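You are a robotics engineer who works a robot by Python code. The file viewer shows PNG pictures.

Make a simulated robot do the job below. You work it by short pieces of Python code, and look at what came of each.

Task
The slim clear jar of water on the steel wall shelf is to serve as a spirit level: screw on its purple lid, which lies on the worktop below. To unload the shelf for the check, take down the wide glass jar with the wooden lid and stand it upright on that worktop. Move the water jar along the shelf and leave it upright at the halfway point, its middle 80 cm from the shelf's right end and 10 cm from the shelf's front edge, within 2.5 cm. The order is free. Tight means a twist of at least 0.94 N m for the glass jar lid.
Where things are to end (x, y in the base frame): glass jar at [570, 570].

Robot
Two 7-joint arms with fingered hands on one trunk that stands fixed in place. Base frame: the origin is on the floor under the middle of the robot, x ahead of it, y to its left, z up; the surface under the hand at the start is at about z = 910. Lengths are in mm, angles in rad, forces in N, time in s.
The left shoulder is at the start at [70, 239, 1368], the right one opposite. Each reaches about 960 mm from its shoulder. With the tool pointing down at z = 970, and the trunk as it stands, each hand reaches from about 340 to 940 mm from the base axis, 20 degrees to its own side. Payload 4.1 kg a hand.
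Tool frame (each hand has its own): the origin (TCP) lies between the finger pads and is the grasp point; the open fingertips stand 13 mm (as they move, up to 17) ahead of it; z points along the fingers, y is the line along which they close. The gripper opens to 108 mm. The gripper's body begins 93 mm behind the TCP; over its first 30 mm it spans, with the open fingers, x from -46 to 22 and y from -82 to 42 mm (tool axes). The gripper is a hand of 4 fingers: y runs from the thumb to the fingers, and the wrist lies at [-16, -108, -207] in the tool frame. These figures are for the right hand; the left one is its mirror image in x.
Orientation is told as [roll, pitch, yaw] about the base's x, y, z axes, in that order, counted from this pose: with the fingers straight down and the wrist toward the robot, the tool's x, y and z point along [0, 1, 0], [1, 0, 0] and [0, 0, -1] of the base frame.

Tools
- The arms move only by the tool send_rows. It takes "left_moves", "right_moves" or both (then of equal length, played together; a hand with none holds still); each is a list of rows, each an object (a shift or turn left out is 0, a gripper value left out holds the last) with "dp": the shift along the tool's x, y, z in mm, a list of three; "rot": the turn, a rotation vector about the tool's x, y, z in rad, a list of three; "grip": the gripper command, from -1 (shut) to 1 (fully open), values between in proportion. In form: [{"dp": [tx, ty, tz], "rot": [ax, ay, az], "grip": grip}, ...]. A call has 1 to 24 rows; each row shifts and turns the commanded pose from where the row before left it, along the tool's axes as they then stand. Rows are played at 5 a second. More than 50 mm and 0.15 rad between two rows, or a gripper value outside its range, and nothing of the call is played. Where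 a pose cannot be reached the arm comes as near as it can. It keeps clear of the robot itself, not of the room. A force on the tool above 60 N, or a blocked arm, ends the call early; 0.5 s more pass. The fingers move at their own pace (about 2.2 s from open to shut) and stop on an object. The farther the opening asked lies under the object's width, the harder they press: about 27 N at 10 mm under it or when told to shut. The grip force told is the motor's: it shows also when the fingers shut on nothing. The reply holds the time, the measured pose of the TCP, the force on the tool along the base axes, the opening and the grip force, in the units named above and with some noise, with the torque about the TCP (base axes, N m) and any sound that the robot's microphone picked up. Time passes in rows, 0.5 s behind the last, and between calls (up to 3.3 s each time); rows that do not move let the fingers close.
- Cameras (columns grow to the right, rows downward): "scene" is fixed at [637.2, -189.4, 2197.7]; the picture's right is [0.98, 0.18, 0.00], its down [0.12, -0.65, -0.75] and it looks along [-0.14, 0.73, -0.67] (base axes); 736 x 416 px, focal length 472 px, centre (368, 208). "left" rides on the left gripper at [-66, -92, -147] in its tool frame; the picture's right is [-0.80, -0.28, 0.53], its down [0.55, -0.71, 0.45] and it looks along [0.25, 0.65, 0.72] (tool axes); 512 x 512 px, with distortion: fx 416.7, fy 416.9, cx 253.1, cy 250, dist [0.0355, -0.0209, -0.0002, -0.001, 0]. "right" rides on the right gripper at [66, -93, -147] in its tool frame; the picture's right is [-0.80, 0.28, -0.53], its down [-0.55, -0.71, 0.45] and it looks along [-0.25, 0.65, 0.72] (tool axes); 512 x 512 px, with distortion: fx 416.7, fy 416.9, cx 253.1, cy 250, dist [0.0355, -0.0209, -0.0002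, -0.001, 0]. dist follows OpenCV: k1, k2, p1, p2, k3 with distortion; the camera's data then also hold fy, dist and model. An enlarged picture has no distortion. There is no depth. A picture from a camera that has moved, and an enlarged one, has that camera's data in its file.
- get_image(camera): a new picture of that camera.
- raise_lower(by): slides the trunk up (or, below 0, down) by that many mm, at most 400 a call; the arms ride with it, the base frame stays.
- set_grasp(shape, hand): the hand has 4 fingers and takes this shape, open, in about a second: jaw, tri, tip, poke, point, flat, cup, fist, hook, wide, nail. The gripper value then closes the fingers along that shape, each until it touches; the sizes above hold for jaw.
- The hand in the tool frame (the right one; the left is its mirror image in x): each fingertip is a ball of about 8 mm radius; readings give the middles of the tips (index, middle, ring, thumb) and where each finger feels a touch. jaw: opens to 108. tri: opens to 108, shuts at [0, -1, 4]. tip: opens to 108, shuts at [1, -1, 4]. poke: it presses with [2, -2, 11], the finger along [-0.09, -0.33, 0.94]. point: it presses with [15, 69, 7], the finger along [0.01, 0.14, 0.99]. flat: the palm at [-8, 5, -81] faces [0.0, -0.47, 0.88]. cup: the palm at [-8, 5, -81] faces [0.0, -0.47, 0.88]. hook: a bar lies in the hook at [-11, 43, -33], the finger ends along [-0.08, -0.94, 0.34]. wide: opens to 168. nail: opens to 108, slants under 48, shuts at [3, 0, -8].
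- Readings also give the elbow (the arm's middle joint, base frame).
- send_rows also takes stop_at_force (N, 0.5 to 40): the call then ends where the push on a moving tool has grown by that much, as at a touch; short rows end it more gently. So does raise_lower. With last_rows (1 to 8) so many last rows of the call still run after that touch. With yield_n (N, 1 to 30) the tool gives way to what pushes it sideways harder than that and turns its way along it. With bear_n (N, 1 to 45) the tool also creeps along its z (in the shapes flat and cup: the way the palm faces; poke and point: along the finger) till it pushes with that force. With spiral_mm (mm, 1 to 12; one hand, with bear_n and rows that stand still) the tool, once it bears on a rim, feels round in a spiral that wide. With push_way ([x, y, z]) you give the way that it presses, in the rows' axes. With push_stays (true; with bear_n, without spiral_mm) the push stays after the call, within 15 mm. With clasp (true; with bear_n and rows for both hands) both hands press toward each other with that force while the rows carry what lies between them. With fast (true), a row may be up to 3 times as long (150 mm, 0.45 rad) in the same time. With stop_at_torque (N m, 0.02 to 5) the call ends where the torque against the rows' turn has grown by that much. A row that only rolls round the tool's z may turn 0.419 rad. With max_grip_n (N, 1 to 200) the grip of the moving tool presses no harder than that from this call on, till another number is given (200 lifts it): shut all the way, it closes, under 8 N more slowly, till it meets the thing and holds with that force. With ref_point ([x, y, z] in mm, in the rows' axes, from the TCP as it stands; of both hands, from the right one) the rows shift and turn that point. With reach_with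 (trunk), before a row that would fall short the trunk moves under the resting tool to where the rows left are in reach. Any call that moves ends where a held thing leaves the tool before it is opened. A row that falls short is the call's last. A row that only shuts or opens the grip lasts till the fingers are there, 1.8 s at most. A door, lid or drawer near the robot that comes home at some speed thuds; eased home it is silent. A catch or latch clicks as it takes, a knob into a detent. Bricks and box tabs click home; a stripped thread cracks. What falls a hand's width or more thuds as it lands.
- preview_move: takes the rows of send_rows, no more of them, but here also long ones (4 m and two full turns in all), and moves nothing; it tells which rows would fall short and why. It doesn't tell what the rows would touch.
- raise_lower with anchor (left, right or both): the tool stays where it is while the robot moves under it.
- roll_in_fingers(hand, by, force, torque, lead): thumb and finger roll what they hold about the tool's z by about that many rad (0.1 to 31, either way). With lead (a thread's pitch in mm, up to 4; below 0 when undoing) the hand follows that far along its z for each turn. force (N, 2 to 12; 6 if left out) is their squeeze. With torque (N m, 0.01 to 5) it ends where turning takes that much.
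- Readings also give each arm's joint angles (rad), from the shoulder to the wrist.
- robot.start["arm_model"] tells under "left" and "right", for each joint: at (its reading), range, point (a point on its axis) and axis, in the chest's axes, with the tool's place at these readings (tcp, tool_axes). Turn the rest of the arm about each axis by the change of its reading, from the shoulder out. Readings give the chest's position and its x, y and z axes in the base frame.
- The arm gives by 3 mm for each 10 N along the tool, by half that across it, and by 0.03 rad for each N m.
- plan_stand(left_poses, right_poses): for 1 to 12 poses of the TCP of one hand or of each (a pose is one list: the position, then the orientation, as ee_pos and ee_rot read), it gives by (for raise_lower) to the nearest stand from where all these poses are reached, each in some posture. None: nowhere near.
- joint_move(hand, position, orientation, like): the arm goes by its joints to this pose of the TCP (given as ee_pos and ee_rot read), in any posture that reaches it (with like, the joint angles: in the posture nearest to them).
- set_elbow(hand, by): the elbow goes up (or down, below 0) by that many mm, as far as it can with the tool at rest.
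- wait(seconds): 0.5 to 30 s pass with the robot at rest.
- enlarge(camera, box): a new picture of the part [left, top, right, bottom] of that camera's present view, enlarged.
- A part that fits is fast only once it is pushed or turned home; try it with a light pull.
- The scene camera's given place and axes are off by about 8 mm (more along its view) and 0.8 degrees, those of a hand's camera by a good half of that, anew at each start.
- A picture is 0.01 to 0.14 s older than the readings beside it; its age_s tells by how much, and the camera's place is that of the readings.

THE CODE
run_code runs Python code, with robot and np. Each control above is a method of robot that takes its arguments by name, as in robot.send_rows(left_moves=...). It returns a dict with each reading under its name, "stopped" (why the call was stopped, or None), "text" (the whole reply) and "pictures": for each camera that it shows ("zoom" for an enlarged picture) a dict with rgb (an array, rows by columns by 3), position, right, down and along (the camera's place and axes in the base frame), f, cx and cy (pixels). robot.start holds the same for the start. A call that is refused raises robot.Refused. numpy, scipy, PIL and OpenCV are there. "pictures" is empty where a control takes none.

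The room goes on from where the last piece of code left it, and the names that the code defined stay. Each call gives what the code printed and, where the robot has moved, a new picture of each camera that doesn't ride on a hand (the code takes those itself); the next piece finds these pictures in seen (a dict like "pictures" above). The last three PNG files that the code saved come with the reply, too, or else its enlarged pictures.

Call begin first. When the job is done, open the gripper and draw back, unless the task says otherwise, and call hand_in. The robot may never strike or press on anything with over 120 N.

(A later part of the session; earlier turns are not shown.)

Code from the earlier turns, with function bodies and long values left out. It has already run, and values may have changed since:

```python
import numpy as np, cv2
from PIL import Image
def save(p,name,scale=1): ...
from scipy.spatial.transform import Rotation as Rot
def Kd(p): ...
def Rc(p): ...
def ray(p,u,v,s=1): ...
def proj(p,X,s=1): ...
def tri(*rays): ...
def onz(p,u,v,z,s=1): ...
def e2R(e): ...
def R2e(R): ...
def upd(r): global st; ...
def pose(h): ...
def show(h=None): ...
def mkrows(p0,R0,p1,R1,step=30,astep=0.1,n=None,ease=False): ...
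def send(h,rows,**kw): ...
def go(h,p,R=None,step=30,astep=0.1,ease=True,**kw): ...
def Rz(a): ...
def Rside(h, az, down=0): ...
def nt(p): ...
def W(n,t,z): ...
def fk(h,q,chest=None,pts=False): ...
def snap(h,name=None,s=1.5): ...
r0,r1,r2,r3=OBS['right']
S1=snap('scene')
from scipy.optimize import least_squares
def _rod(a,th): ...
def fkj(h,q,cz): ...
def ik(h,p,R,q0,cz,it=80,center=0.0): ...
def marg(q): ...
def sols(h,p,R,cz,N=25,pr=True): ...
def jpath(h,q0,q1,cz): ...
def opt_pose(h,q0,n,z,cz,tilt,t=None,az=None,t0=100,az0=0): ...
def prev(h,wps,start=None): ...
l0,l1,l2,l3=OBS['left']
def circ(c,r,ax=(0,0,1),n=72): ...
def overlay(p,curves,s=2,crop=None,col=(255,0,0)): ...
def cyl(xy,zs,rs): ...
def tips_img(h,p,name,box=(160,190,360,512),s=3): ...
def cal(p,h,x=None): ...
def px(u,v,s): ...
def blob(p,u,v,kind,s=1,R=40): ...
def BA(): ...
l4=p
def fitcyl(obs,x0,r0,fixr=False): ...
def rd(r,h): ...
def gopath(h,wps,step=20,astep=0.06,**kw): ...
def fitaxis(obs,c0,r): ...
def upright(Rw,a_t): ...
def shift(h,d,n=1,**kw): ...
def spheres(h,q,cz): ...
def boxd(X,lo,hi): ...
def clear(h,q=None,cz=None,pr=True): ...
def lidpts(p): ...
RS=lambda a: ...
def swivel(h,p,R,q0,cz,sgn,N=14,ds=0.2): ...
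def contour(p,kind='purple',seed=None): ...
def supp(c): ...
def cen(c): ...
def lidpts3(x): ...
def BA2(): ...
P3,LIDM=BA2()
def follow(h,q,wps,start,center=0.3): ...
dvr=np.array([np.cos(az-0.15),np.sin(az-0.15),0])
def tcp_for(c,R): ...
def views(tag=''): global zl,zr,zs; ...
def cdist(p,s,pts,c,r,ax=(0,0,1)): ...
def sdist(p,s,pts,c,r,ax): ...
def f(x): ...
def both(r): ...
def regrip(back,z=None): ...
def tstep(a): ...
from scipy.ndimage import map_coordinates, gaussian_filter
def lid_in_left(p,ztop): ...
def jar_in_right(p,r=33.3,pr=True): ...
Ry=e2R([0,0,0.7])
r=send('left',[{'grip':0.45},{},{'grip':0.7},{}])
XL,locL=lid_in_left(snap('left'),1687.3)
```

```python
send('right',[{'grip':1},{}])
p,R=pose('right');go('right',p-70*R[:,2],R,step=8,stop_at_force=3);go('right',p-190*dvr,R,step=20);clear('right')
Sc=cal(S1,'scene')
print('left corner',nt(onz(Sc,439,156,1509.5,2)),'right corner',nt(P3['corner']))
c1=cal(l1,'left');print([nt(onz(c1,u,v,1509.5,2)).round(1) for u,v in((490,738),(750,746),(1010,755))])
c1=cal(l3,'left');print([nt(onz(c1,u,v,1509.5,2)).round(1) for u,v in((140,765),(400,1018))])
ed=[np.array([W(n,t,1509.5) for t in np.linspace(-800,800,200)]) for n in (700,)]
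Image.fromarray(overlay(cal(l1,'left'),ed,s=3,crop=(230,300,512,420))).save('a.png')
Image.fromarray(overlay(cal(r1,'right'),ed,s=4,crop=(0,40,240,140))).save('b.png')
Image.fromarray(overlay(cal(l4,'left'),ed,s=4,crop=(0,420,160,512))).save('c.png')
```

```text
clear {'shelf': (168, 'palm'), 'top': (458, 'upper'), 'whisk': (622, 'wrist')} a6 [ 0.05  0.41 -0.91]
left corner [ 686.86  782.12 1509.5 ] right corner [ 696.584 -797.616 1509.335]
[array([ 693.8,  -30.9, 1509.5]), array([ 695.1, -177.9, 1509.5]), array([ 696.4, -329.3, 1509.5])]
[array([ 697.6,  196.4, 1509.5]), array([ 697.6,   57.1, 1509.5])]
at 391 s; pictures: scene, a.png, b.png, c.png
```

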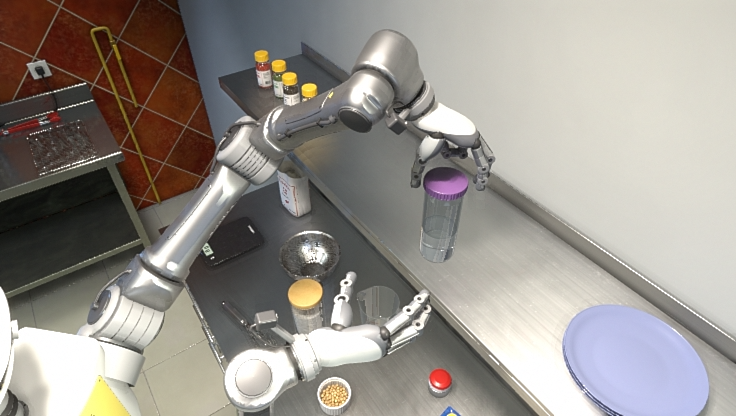

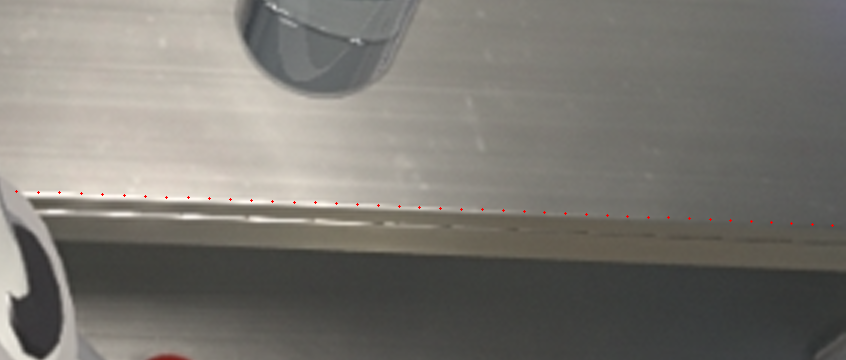

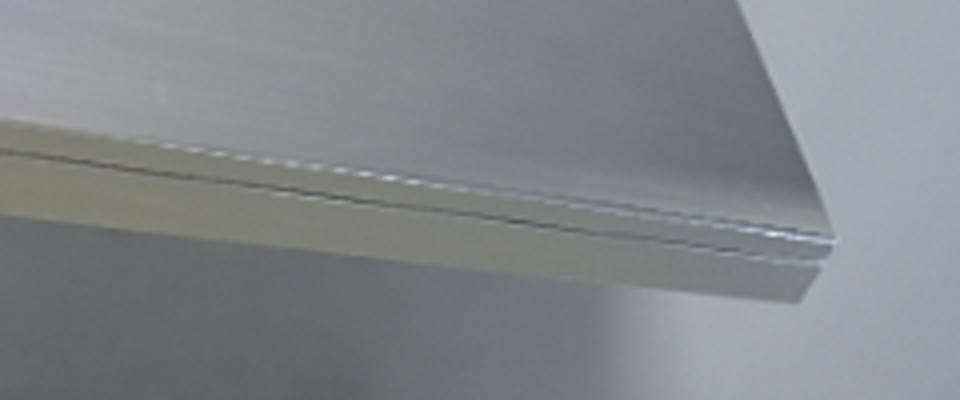

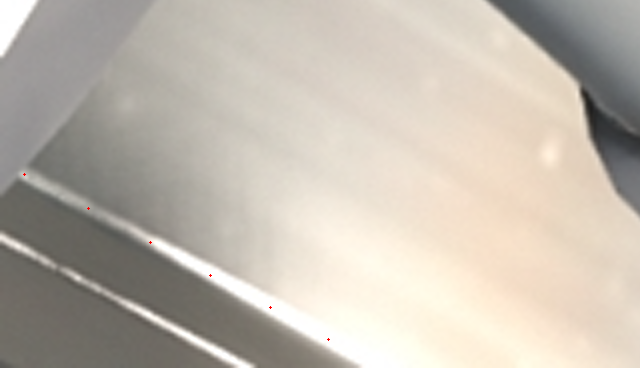

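```python
Ry=e2R([0,0,0.45]);go('left',tcp_for([XL[0],XL[1],1684.5],Ry),Ry,step=3,astep=0.05)
XL2,locL=lid_in_left(snap('left'),1687.3)
if np.hypot(locL[0]-2.3,locL[1]+1.0)>1.5:
    send('left',[{'dp':[float(locL[0]-2.3),float(locL[1]+1.0),0]},{}]);XL2,locL=lid_in_left(snap('left'),1687.3)
send('left',[{'grip':0.45},{},{'grip':-1},{},{}],max_grip_n=6);upd(robot.wait(seconds=1))
send('left',[{'grip':-1},{},{}],max_grip_n=200);r=upd(robot.wait(seconds=2));both(r)
pg0=snap('left');XL2,locL=lid_in_left(pg0,1687.3);p0,R0_=pose('left')
TGT=np.array([567,567.5]);print(prev('left',[(p0+[0,0,14],R0_),(np.r_[p0[:2]+TGT-XL2[:2],p0[2]+14],R0_),(np.r_[p0[:2]+TGT-XL2[:2],p0[2]+70],R0_)]))
shift('left',[0,0,14],7);r=upd(robot.wait(seconds=1.5));both(r)
pg1=snap('left');Image.fromarray(np.hstack([pg0['rgb'],pg1['rgb']])).save('ab.png');snap('right','r.png',1.5)
```

```text
lid [ 645.5  439.2 1687.3] in tool [ 3.8  0.6 -2. ] [ 0.2 -0.1 -0.1 -0.   0.2  0.1 -0.1]
lid [ 645.4  439.5 1687.3] in tool [ 3.3 -0.4 -2.7] [ 0.1 -0.1 -0.1  0.2 -0.1  0.2 -0.2]
t 402.9 stop None
  left [647.1, 436.7, 1684.5] [0.004, 0.003, 0.444] F [-0.51, -0.03, -0.06] T [0.0, -0.03, 0.04] gf 26.8 [[-8.9, 38.5, 4.4], [7.6, 39.6, 4.6], None, [2.5, -34.8, 3.4]]
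  right [571.2, 265.3, 1606.0] [1.57, 0.002, -0.239] F [0.05, 0.24, 0.01] T [-0.03, 0.03, 0.02] gf 0.1 None
lid [ 649.5  440.  1687.3] in tool [ 1.9  3.5 -2.8] [-0.4 -0.1  0.1  0.   0.3  0.1 -0.5]
every row is in reach
t 407.1 stop None
  left [648.0, 436.9, 1698.4] [0.002, 0.004, 0.444] F [-0.12, -0.08, -4.0] T [-0.05, -0.02, 0.02] gf 26.2 [[-9.1, 36.9, 3.8], [8.5, 40.4, 3.6], None, [3.5, -34.9, 2.9]]
  right [571.0, 266.8, 1604.5] [1.57, 0.002, -0.239] F [0.03, -0.04, -0.18] T [0.01, 0.02, 0.02] gf 0.0 None
at 408 s; pictures: scene, ab.png, r.png
```

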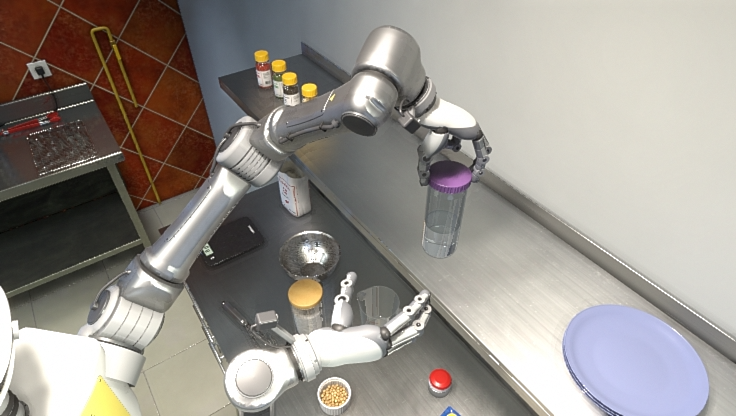

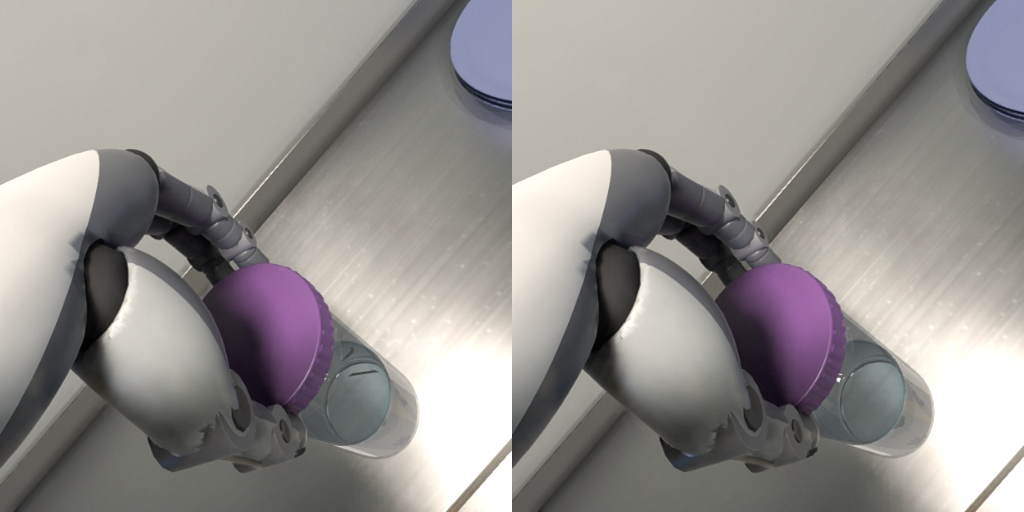

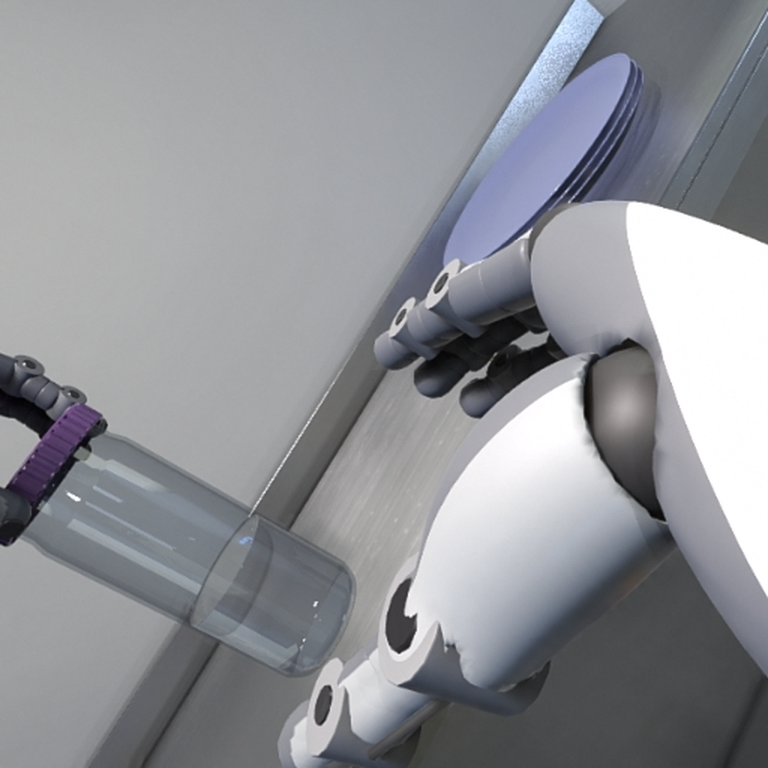

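```python
p,R=pose('left');Rt=R@Rot.from_rotvec([-0.02,0,0]).as_matrix()
lc_=np.array([2.0,3.2,0]);pt=np.r_[TGT,p[2]]-Rt@lc_;pt[2]=p[2]
go('left',pt,Rt,step=8,astep=0.02);r=upd(robot.wait(seconds=1));print(pose('left')[0]+pose('left')[1]@lc_,r['left_touch'])
r=shift('left',[0,0,-22],15,stop_at_force=3);r=upd(robot.wait(seconds=0.6));both(r)
snap('left','l.png',1.5)
sc=robot.enlarge(camera='scene',box=[330,100,500,250])['pictures']['zoom'];save(sc,'sc.png',1.5)
```

```text
[ 568.33   567.981 1699.446] [[-9.4, 38.6, 3.9], [7.5, 39.4, 4.1], None, [2.6, -35.0, 2.9]]
STOPPED: stopped in row 12 (left hand): the force on the tool changed by as much as was asked; the commanded pose now lies on the row's line, as far along as the tool got
t 420.2 stop None
  left [565.6, 564.1, 1685.0] [0.0, -0.019, 0.443] F [0.04, -0.34, -1.73] T [0.01, 0.03, 0.0] gf 27.1 [[-7.7, 37.5, 4.3], [6.8, 39.9, 3.1], None, [3.2, -35.8, 3.0]]
  right [570.8, 266.7, 1604.6] [1.57, 0.002, -0.239] F [-0.08, -0.16, -0.4] T [0.04, 0.02, 0.01] gf 0.0 None
at 421 s; pictures: scene, l.png, sc.png
```

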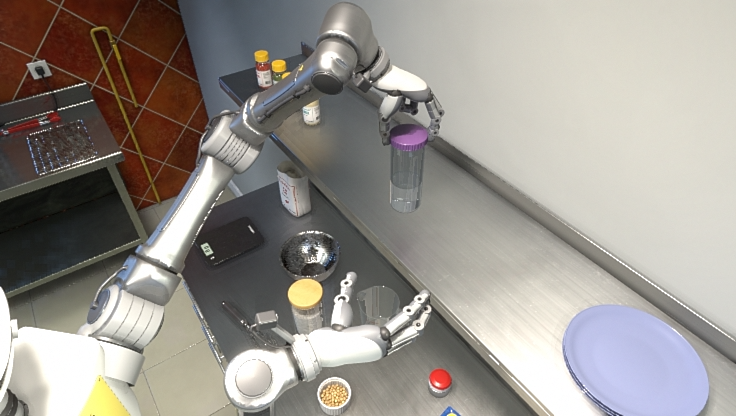

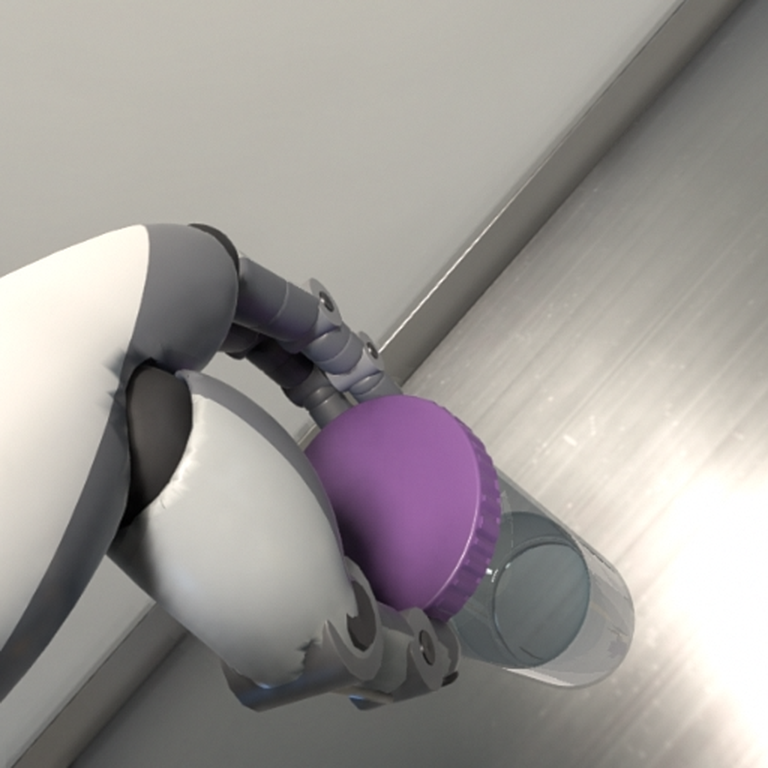

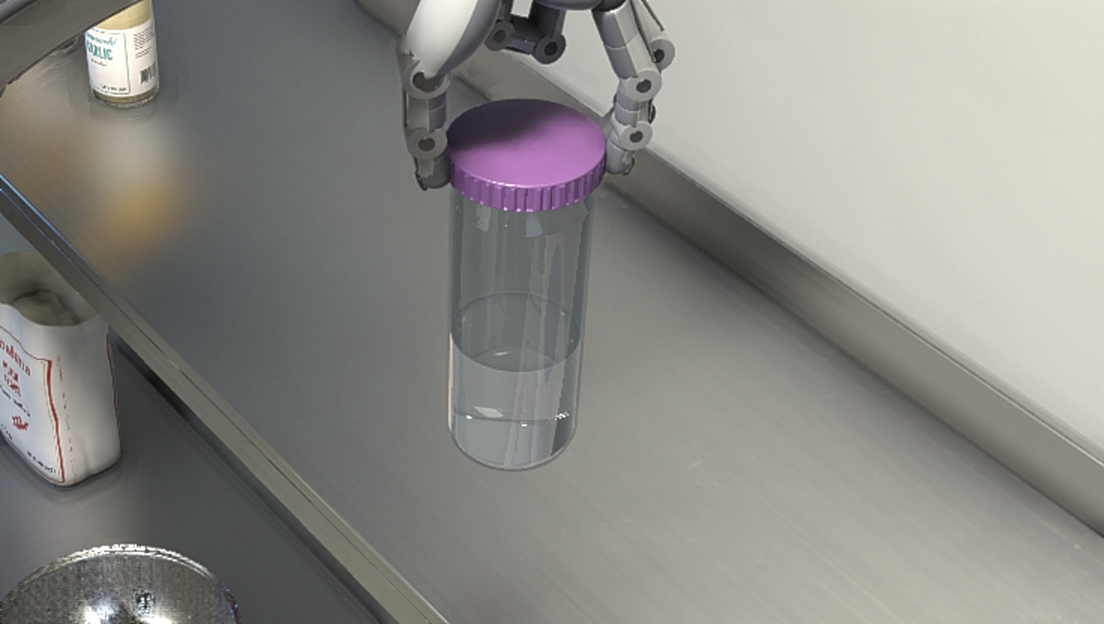

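```python
r=shift('left',[0,0,-0.8],1);print(r['left_wrist_force'])
r=send('left',[{'grip':0.4},{},{'grip':0.55},{},{'grip':0.8},{}]);both(r)
XL,locL=lid_in_left(snap('left'),1687.3)
p,R=pose('left');go('left',p+[0,0,55],R,step=8,stop_at_force=3)
R=e2R([0,0,0.45]);go('left',np.array([XL[0],XL[1],1687])-R@np.array([-50,110,75]),R,step=15)
upd(robot.wait(seconds=1));ql=snap('left');XL,locL=lid_in_left(ql,1687.3);print(nt(XL))
Image.fromarray(overlay(cal(ql,'left'),[lidpts3([*XL,36.9,13]),circ([XL[0],XL[1],1520],33.3),ed[0]],s=2)).save('o.png')
sc=robot.enlarge(camera='scene',box=[330,100,500,250])['pictures']['zoom']
Image.fromarray(overlay(cal(sc,'scene'),[circ([566,566,1687.3],36.9),circ([566,566,1520],33.3),ed[0]],s=1.5)).save('sc.png')
```

```text
[0.2, -0.9, -2.8]
t 426.1 stop None
  left [565.3, 562.8, 1684.1] [0.0, -0.019, 0.443] F [0.23, 0.1, 0.23] T [0.02, 0.03, 0.01] gf 0.1 None
  right [570.6, 266.6, 1604.7] [1.57, 0.002, -0.239] F [0.03, -0.04, 0.12] T [0.0, 0.0, -0.03] gf 0.0 None
  > left joints allow a turn about the tool's z of: [1.047, -1.571]
lid [ 569.7  566.5 1687.3] in tool [ 1.5  5.6 -3.1] [-0.  -0.  -0.2  0.1  0.2 -0.1 -0.1]
lid [ 569.8  567.  1687.3] in tool [-49.1 112.4  73.9] [-0.1  0.1 -0.2  0.1  0.2 -0.  -0.2]
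[ 803.797   -1.99  1687.3  ]
at 434 s; pictures: scene, o.png, sc.png
```

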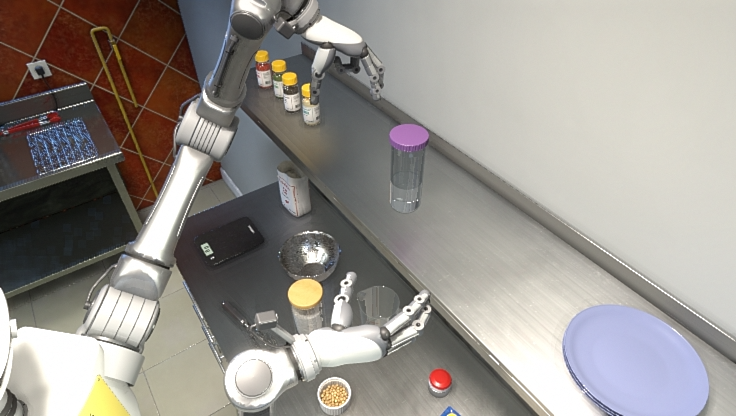

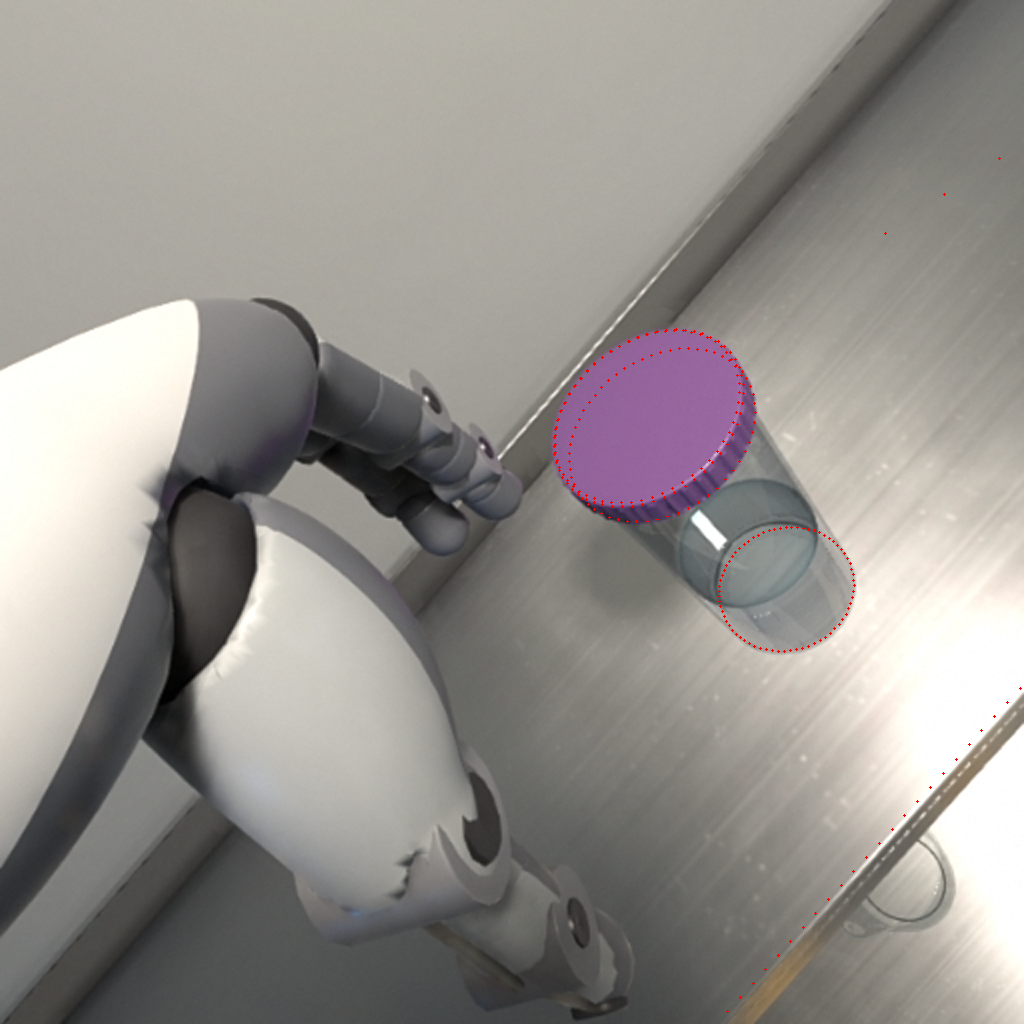

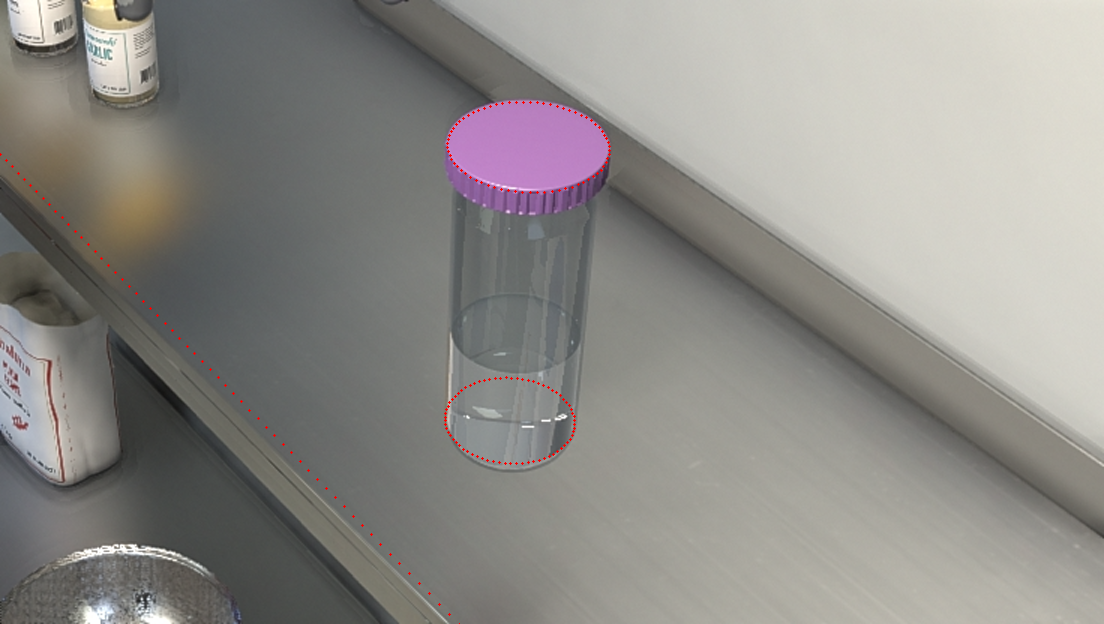

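```python
send('left',[{'grip':1},{}])
go('right',np.array([620,-120,1600]),step=25)
go('left',W(560,-60,1790),e2R([0,0,0.3]),step=20);show()
upd(robot.wait(seconds=2));Sf=snap('scene')
Image.fromarray(np.vstack([S1['rgb'],Sf['rgb']])).resize((1104,1248),Image.LANCZOS).save('cmp.png')
sc=robot.enlarge(camera='scene',box=[180,200,470,416])['pictures']['zoom'];save(sc,'sc.png',1.5)
snap('right','r.png',1.5);
```

```text
left pos [ 439.4  354.4 1790.8] rot [-0.002 -0.002  0.295] F [ 0.2  0.6 -0.8] T [ 0.04 -0.01 -0.01] w 105.2 gf 0.1 
   q [ 2.674  1.405 -1.522  1.567  1.871 -2.012  0.969] elb [ 167.2  486.8 1727. ]
right pos [ 620.8 -122.4 1599.8] rot [ 1.57   0.003 -0.239] F [ 1.3 -0.9 -0.1] T [-0.01  0.02  0.01] w 101.6 gf 0.1 
   q [ 0.909  1.007 -0.316  2.269  0.806 -0.862  2.299] elb [ 338.8 -515.5 1350.6]
t 445.9 chest [2.9, 1.0, 1423.3] stopped None
at 450 s; pictures: scene, cmp.png, sc.png, r.png
```

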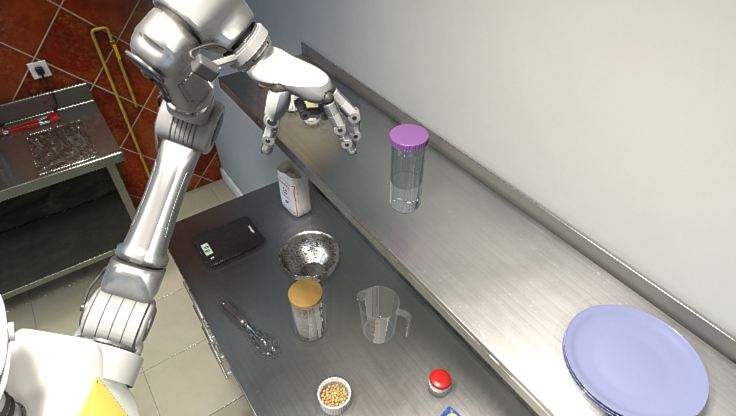

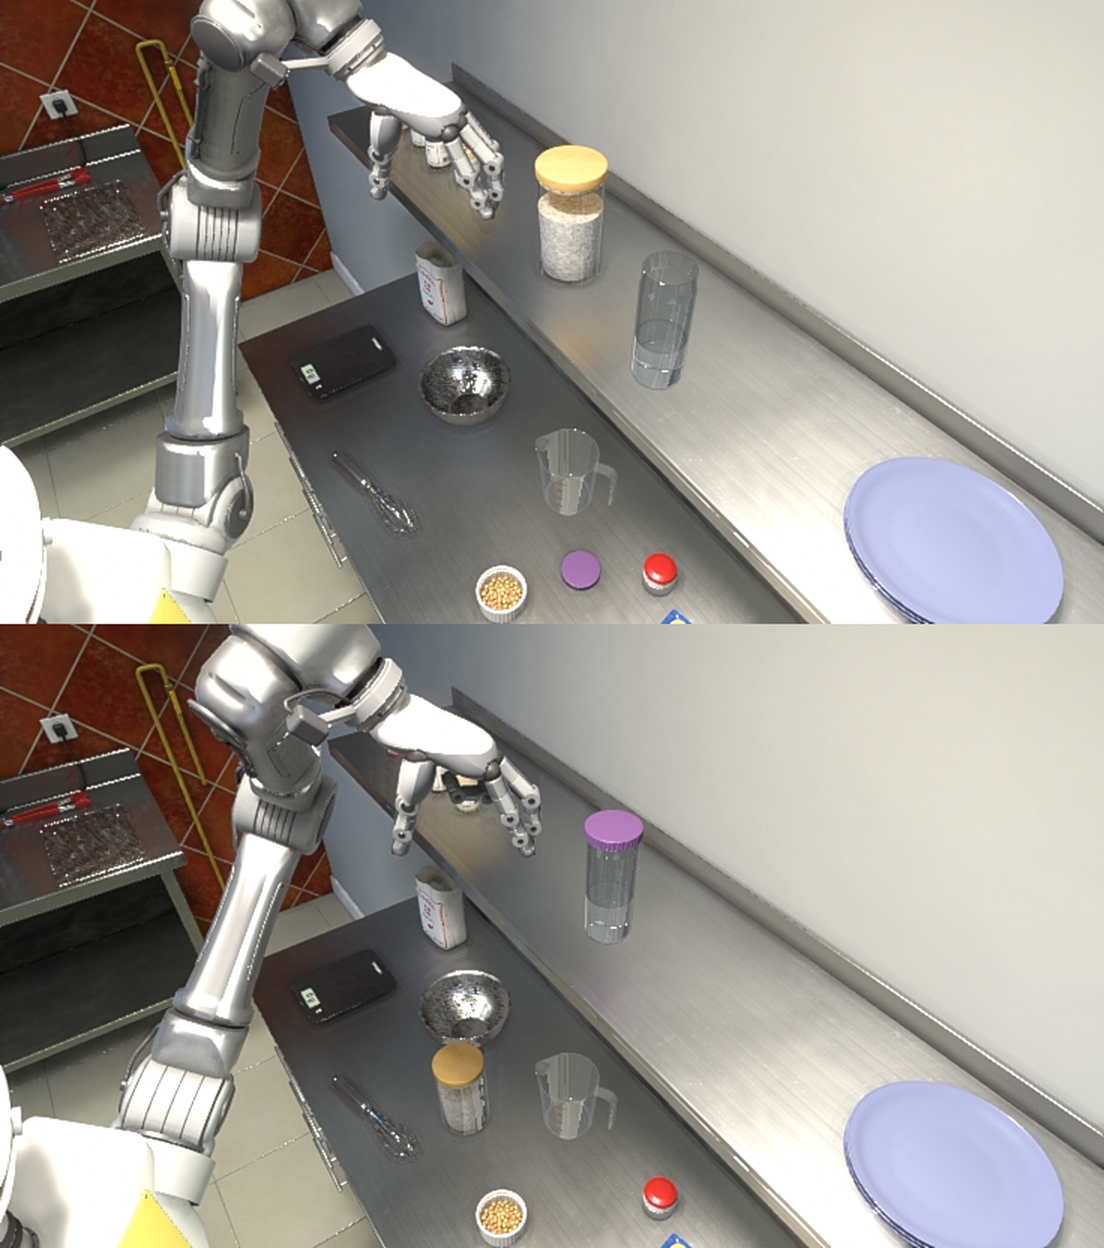

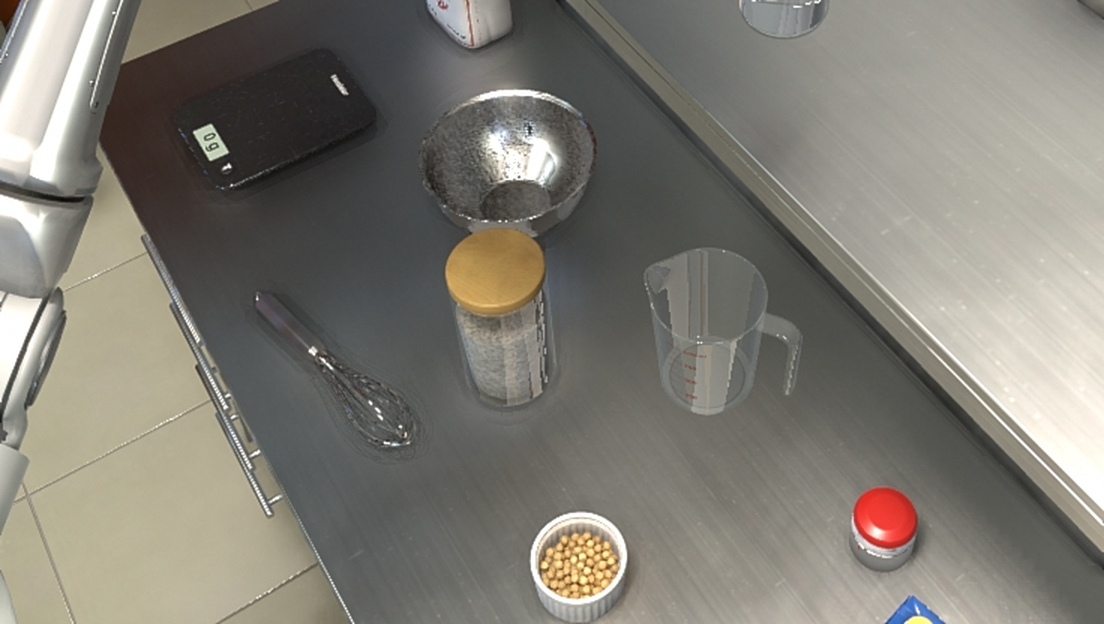

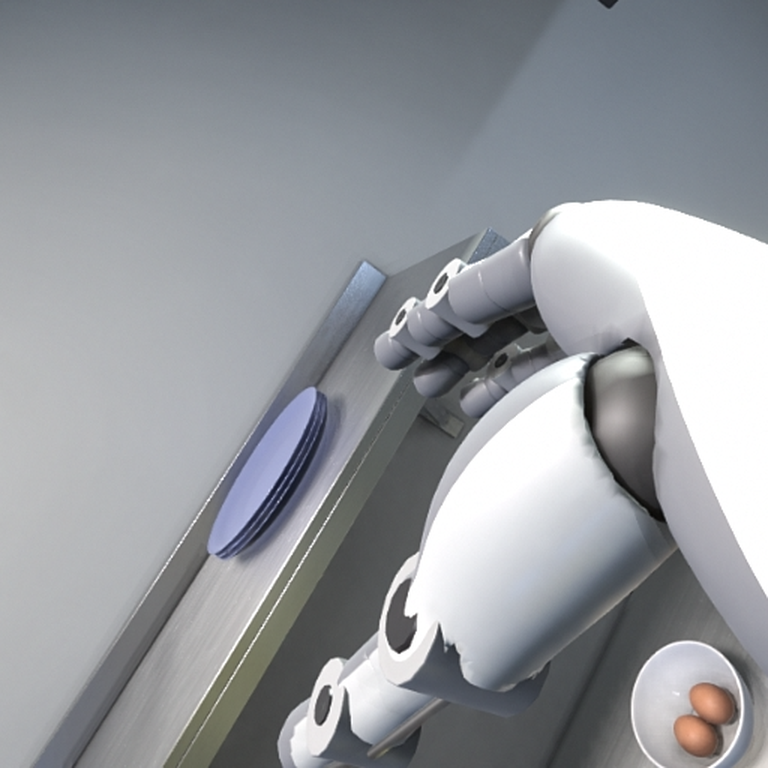

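Request:
hand_in()

```text
Handed in.
```

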